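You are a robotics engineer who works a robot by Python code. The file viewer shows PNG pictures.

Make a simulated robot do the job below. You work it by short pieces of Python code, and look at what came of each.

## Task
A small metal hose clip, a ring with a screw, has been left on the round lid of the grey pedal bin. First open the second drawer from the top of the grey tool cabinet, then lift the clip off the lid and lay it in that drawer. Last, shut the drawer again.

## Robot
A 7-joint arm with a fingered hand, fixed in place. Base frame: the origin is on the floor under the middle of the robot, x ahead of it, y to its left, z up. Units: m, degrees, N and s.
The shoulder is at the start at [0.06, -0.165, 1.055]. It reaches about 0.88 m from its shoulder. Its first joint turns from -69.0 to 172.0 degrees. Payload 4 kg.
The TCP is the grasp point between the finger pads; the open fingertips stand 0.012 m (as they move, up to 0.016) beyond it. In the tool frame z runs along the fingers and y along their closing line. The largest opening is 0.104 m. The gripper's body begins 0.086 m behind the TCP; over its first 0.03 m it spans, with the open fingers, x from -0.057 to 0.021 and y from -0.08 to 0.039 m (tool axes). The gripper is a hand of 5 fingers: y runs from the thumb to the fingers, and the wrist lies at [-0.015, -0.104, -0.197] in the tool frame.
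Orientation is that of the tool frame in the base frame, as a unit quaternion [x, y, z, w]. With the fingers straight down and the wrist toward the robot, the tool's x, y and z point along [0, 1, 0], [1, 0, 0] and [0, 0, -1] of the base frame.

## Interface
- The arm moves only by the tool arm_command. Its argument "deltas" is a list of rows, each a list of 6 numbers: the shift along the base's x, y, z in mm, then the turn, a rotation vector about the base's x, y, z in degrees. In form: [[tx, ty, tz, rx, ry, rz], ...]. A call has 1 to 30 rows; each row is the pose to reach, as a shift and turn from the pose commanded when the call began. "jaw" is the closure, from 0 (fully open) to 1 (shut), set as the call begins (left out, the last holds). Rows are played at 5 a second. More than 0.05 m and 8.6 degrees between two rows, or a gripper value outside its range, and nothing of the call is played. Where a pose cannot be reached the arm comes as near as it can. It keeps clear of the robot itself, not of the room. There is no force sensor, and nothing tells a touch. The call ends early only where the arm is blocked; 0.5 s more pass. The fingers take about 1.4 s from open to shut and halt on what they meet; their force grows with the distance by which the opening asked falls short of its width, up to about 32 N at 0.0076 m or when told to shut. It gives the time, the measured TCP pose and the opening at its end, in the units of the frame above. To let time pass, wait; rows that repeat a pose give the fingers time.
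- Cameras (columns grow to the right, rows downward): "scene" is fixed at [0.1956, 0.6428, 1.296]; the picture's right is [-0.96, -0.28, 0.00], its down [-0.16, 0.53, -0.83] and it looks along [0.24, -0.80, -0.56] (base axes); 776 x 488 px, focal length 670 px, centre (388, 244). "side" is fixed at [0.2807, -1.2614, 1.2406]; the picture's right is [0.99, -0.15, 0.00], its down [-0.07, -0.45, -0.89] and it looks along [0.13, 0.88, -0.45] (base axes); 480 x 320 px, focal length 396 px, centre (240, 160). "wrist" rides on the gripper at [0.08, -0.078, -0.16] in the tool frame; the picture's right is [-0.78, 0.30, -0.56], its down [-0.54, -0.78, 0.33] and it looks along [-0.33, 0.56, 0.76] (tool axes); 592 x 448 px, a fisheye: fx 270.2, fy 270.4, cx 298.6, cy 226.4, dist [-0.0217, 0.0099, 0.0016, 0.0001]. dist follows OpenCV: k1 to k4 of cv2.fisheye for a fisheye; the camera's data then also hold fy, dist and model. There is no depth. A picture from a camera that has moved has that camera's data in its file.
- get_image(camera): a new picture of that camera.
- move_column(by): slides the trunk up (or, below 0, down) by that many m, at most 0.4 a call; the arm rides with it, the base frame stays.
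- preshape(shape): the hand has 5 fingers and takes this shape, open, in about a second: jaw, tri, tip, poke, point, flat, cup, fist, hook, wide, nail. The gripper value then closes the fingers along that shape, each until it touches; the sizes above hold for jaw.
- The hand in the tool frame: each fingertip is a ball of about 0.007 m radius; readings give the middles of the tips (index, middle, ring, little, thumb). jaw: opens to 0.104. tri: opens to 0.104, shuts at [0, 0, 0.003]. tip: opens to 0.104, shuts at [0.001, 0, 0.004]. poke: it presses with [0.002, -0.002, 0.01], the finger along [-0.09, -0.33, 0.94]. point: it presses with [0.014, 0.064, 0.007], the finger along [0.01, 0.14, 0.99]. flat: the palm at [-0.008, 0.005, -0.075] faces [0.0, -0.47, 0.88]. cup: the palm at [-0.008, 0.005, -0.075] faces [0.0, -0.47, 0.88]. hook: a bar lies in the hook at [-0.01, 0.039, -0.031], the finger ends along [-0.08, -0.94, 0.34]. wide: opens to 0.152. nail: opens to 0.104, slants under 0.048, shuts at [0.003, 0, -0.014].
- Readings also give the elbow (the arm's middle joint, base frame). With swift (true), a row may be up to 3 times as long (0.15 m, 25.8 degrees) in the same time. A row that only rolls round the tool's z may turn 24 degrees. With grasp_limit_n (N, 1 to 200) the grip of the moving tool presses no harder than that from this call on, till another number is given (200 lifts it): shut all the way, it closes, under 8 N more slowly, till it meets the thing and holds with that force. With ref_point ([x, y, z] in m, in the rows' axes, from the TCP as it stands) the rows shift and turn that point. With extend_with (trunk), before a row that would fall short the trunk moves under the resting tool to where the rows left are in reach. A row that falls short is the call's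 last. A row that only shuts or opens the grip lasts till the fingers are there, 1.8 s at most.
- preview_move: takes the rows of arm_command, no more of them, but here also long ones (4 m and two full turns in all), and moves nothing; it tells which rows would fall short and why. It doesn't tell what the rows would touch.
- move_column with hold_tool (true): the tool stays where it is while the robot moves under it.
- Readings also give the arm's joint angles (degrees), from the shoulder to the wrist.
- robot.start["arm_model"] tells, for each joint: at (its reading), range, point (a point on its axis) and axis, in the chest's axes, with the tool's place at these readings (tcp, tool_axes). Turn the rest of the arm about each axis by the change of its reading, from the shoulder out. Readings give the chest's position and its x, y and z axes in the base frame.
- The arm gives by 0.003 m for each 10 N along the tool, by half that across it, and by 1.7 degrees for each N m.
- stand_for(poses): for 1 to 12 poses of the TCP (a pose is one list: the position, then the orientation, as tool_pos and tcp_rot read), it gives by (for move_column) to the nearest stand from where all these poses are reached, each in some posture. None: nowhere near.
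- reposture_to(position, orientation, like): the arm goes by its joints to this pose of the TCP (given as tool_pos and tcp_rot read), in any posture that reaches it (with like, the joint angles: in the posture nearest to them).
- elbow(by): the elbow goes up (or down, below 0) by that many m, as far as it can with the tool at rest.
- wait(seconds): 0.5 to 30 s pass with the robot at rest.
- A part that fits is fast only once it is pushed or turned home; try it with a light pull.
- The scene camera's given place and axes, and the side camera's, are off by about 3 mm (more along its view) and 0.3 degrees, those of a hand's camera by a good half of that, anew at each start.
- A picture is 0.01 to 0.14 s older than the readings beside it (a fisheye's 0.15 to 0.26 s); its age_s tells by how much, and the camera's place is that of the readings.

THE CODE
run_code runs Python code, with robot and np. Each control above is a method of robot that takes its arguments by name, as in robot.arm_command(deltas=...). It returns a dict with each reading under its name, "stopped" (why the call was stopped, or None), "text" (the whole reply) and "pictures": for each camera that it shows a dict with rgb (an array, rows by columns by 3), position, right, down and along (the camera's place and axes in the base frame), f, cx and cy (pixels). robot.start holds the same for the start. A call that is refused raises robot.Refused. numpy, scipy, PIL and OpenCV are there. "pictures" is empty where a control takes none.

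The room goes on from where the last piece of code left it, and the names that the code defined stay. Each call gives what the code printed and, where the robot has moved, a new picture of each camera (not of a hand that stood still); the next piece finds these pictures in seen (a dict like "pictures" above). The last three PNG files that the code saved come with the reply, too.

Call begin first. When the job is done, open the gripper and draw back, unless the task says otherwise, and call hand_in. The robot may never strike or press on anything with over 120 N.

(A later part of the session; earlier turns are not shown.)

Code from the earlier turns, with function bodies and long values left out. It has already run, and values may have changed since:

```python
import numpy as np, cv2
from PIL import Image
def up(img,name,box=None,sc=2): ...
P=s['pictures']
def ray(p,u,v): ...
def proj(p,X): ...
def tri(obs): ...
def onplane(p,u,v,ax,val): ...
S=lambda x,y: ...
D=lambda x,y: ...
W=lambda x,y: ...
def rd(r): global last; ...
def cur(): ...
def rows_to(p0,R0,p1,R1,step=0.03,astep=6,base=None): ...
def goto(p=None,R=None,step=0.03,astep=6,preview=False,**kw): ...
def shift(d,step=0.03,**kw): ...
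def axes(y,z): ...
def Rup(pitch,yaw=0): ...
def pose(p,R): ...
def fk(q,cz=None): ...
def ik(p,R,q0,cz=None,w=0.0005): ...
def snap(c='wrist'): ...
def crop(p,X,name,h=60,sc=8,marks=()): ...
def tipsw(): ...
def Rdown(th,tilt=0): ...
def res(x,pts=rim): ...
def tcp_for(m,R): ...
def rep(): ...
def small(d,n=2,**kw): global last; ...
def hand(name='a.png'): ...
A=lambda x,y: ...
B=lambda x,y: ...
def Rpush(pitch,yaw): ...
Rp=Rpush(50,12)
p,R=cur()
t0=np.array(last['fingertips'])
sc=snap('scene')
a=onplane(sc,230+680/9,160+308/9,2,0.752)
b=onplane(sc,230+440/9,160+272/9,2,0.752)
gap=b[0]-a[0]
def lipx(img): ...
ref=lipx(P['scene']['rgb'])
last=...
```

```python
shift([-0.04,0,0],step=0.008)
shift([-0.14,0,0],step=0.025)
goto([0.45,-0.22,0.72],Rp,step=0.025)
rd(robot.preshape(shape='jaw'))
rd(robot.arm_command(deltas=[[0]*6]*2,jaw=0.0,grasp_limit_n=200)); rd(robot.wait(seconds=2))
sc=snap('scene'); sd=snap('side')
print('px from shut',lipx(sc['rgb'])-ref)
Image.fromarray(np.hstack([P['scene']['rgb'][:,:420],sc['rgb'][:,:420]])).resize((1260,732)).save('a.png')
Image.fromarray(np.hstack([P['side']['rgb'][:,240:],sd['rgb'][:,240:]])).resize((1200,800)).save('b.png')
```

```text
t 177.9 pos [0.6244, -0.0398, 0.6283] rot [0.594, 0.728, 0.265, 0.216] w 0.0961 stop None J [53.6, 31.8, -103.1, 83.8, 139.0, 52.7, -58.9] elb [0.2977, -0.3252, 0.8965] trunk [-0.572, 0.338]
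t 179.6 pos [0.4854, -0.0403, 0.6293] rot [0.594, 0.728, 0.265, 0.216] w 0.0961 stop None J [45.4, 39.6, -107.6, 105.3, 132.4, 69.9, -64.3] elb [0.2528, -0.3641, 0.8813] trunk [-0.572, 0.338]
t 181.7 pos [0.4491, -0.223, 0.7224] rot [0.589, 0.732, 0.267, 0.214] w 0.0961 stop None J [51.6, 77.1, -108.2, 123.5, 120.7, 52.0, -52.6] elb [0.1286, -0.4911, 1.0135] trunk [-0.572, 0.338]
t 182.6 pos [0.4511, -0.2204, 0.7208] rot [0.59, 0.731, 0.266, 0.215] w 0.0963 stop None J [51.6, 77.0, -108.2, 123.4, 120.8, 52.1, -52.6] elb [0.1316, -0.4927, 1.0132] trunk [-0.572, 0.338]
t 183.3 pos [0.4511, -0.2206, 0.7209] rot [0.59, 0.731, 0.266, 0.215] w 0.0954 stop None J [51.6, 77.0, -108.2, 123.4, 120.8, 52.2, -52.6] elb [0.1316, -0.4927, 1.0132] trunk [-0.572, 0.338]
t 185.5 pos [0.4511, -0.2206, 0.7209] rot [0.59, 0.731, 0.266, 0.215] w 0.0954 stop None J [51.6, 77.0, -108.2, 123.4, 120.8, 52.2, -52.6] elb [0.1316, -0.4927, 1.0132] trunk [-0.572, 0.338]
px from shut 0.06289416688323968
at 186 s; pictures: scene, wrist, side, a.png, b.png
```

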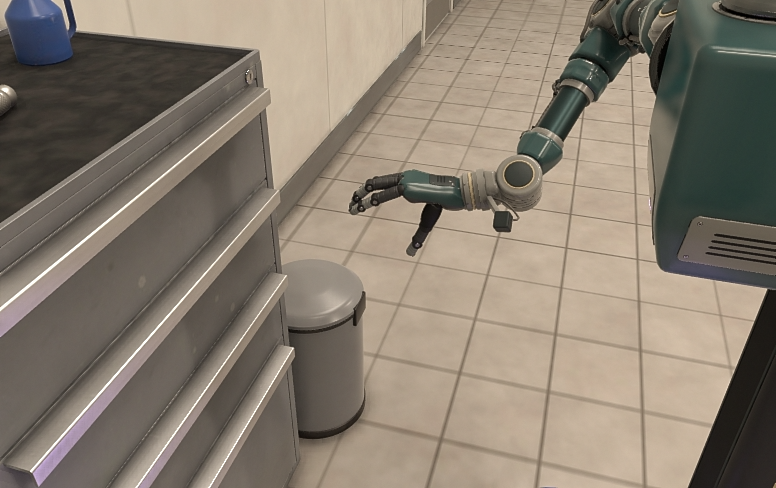

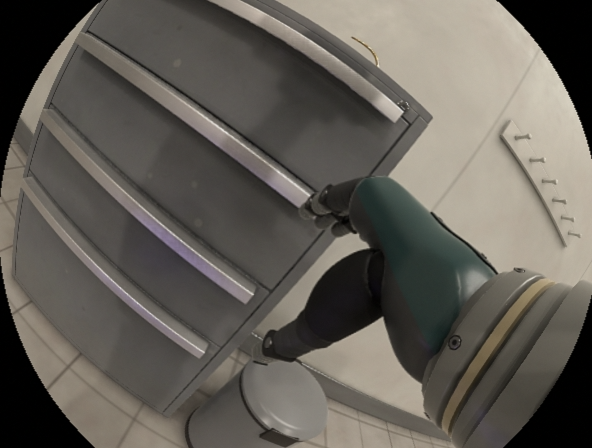

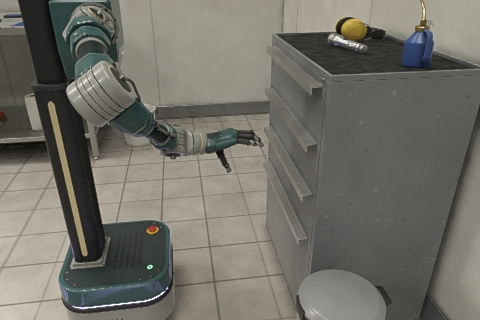

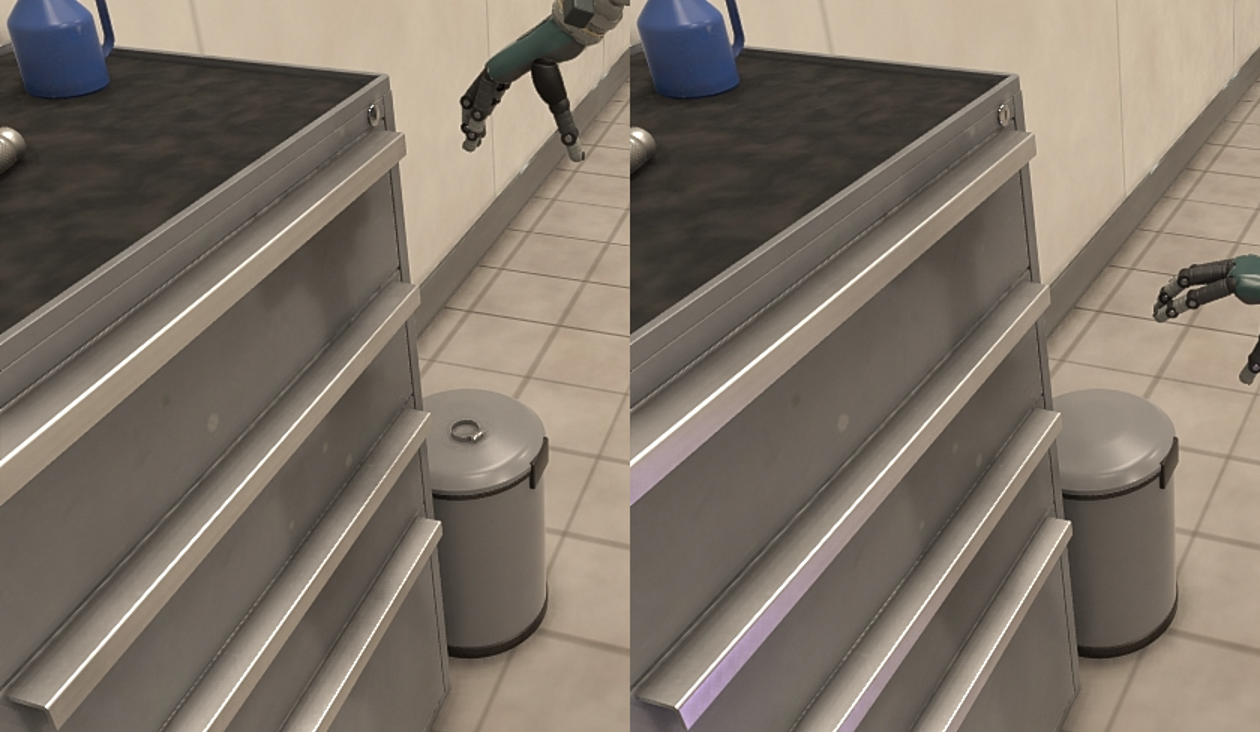

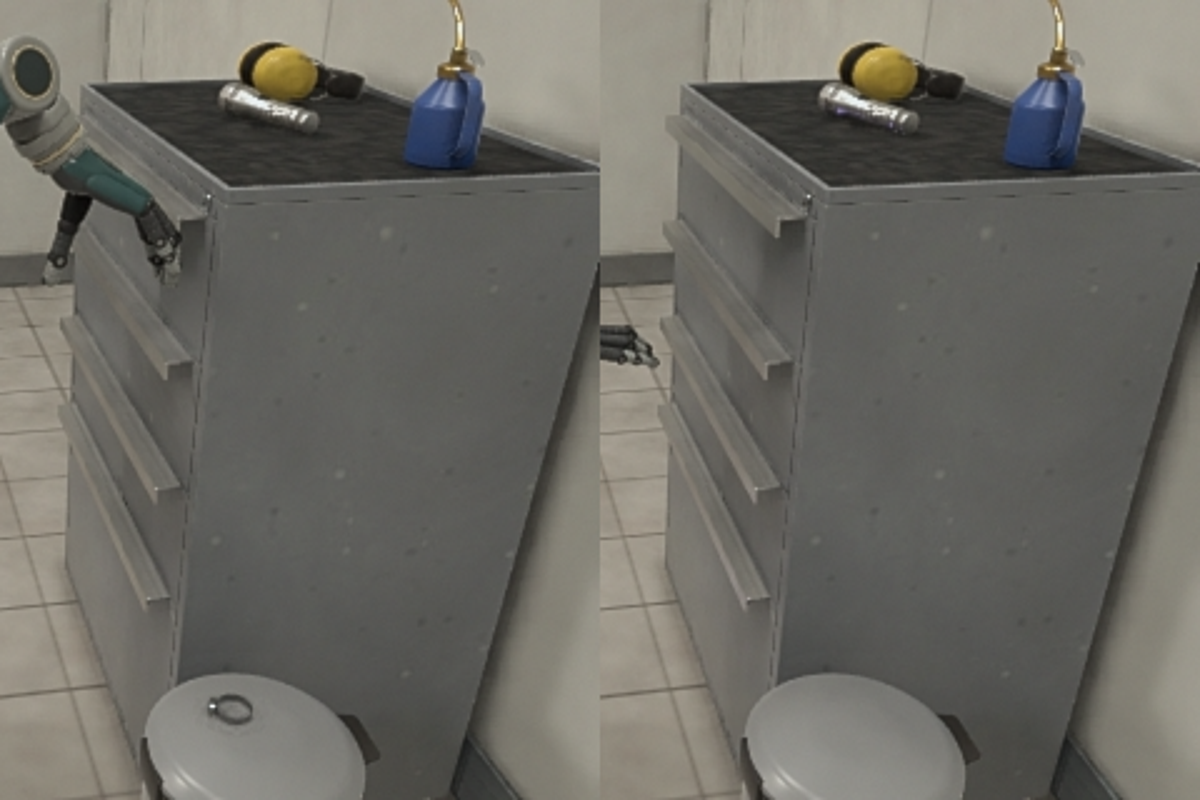

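Request:
hand_in()

```text
Handed in.
```

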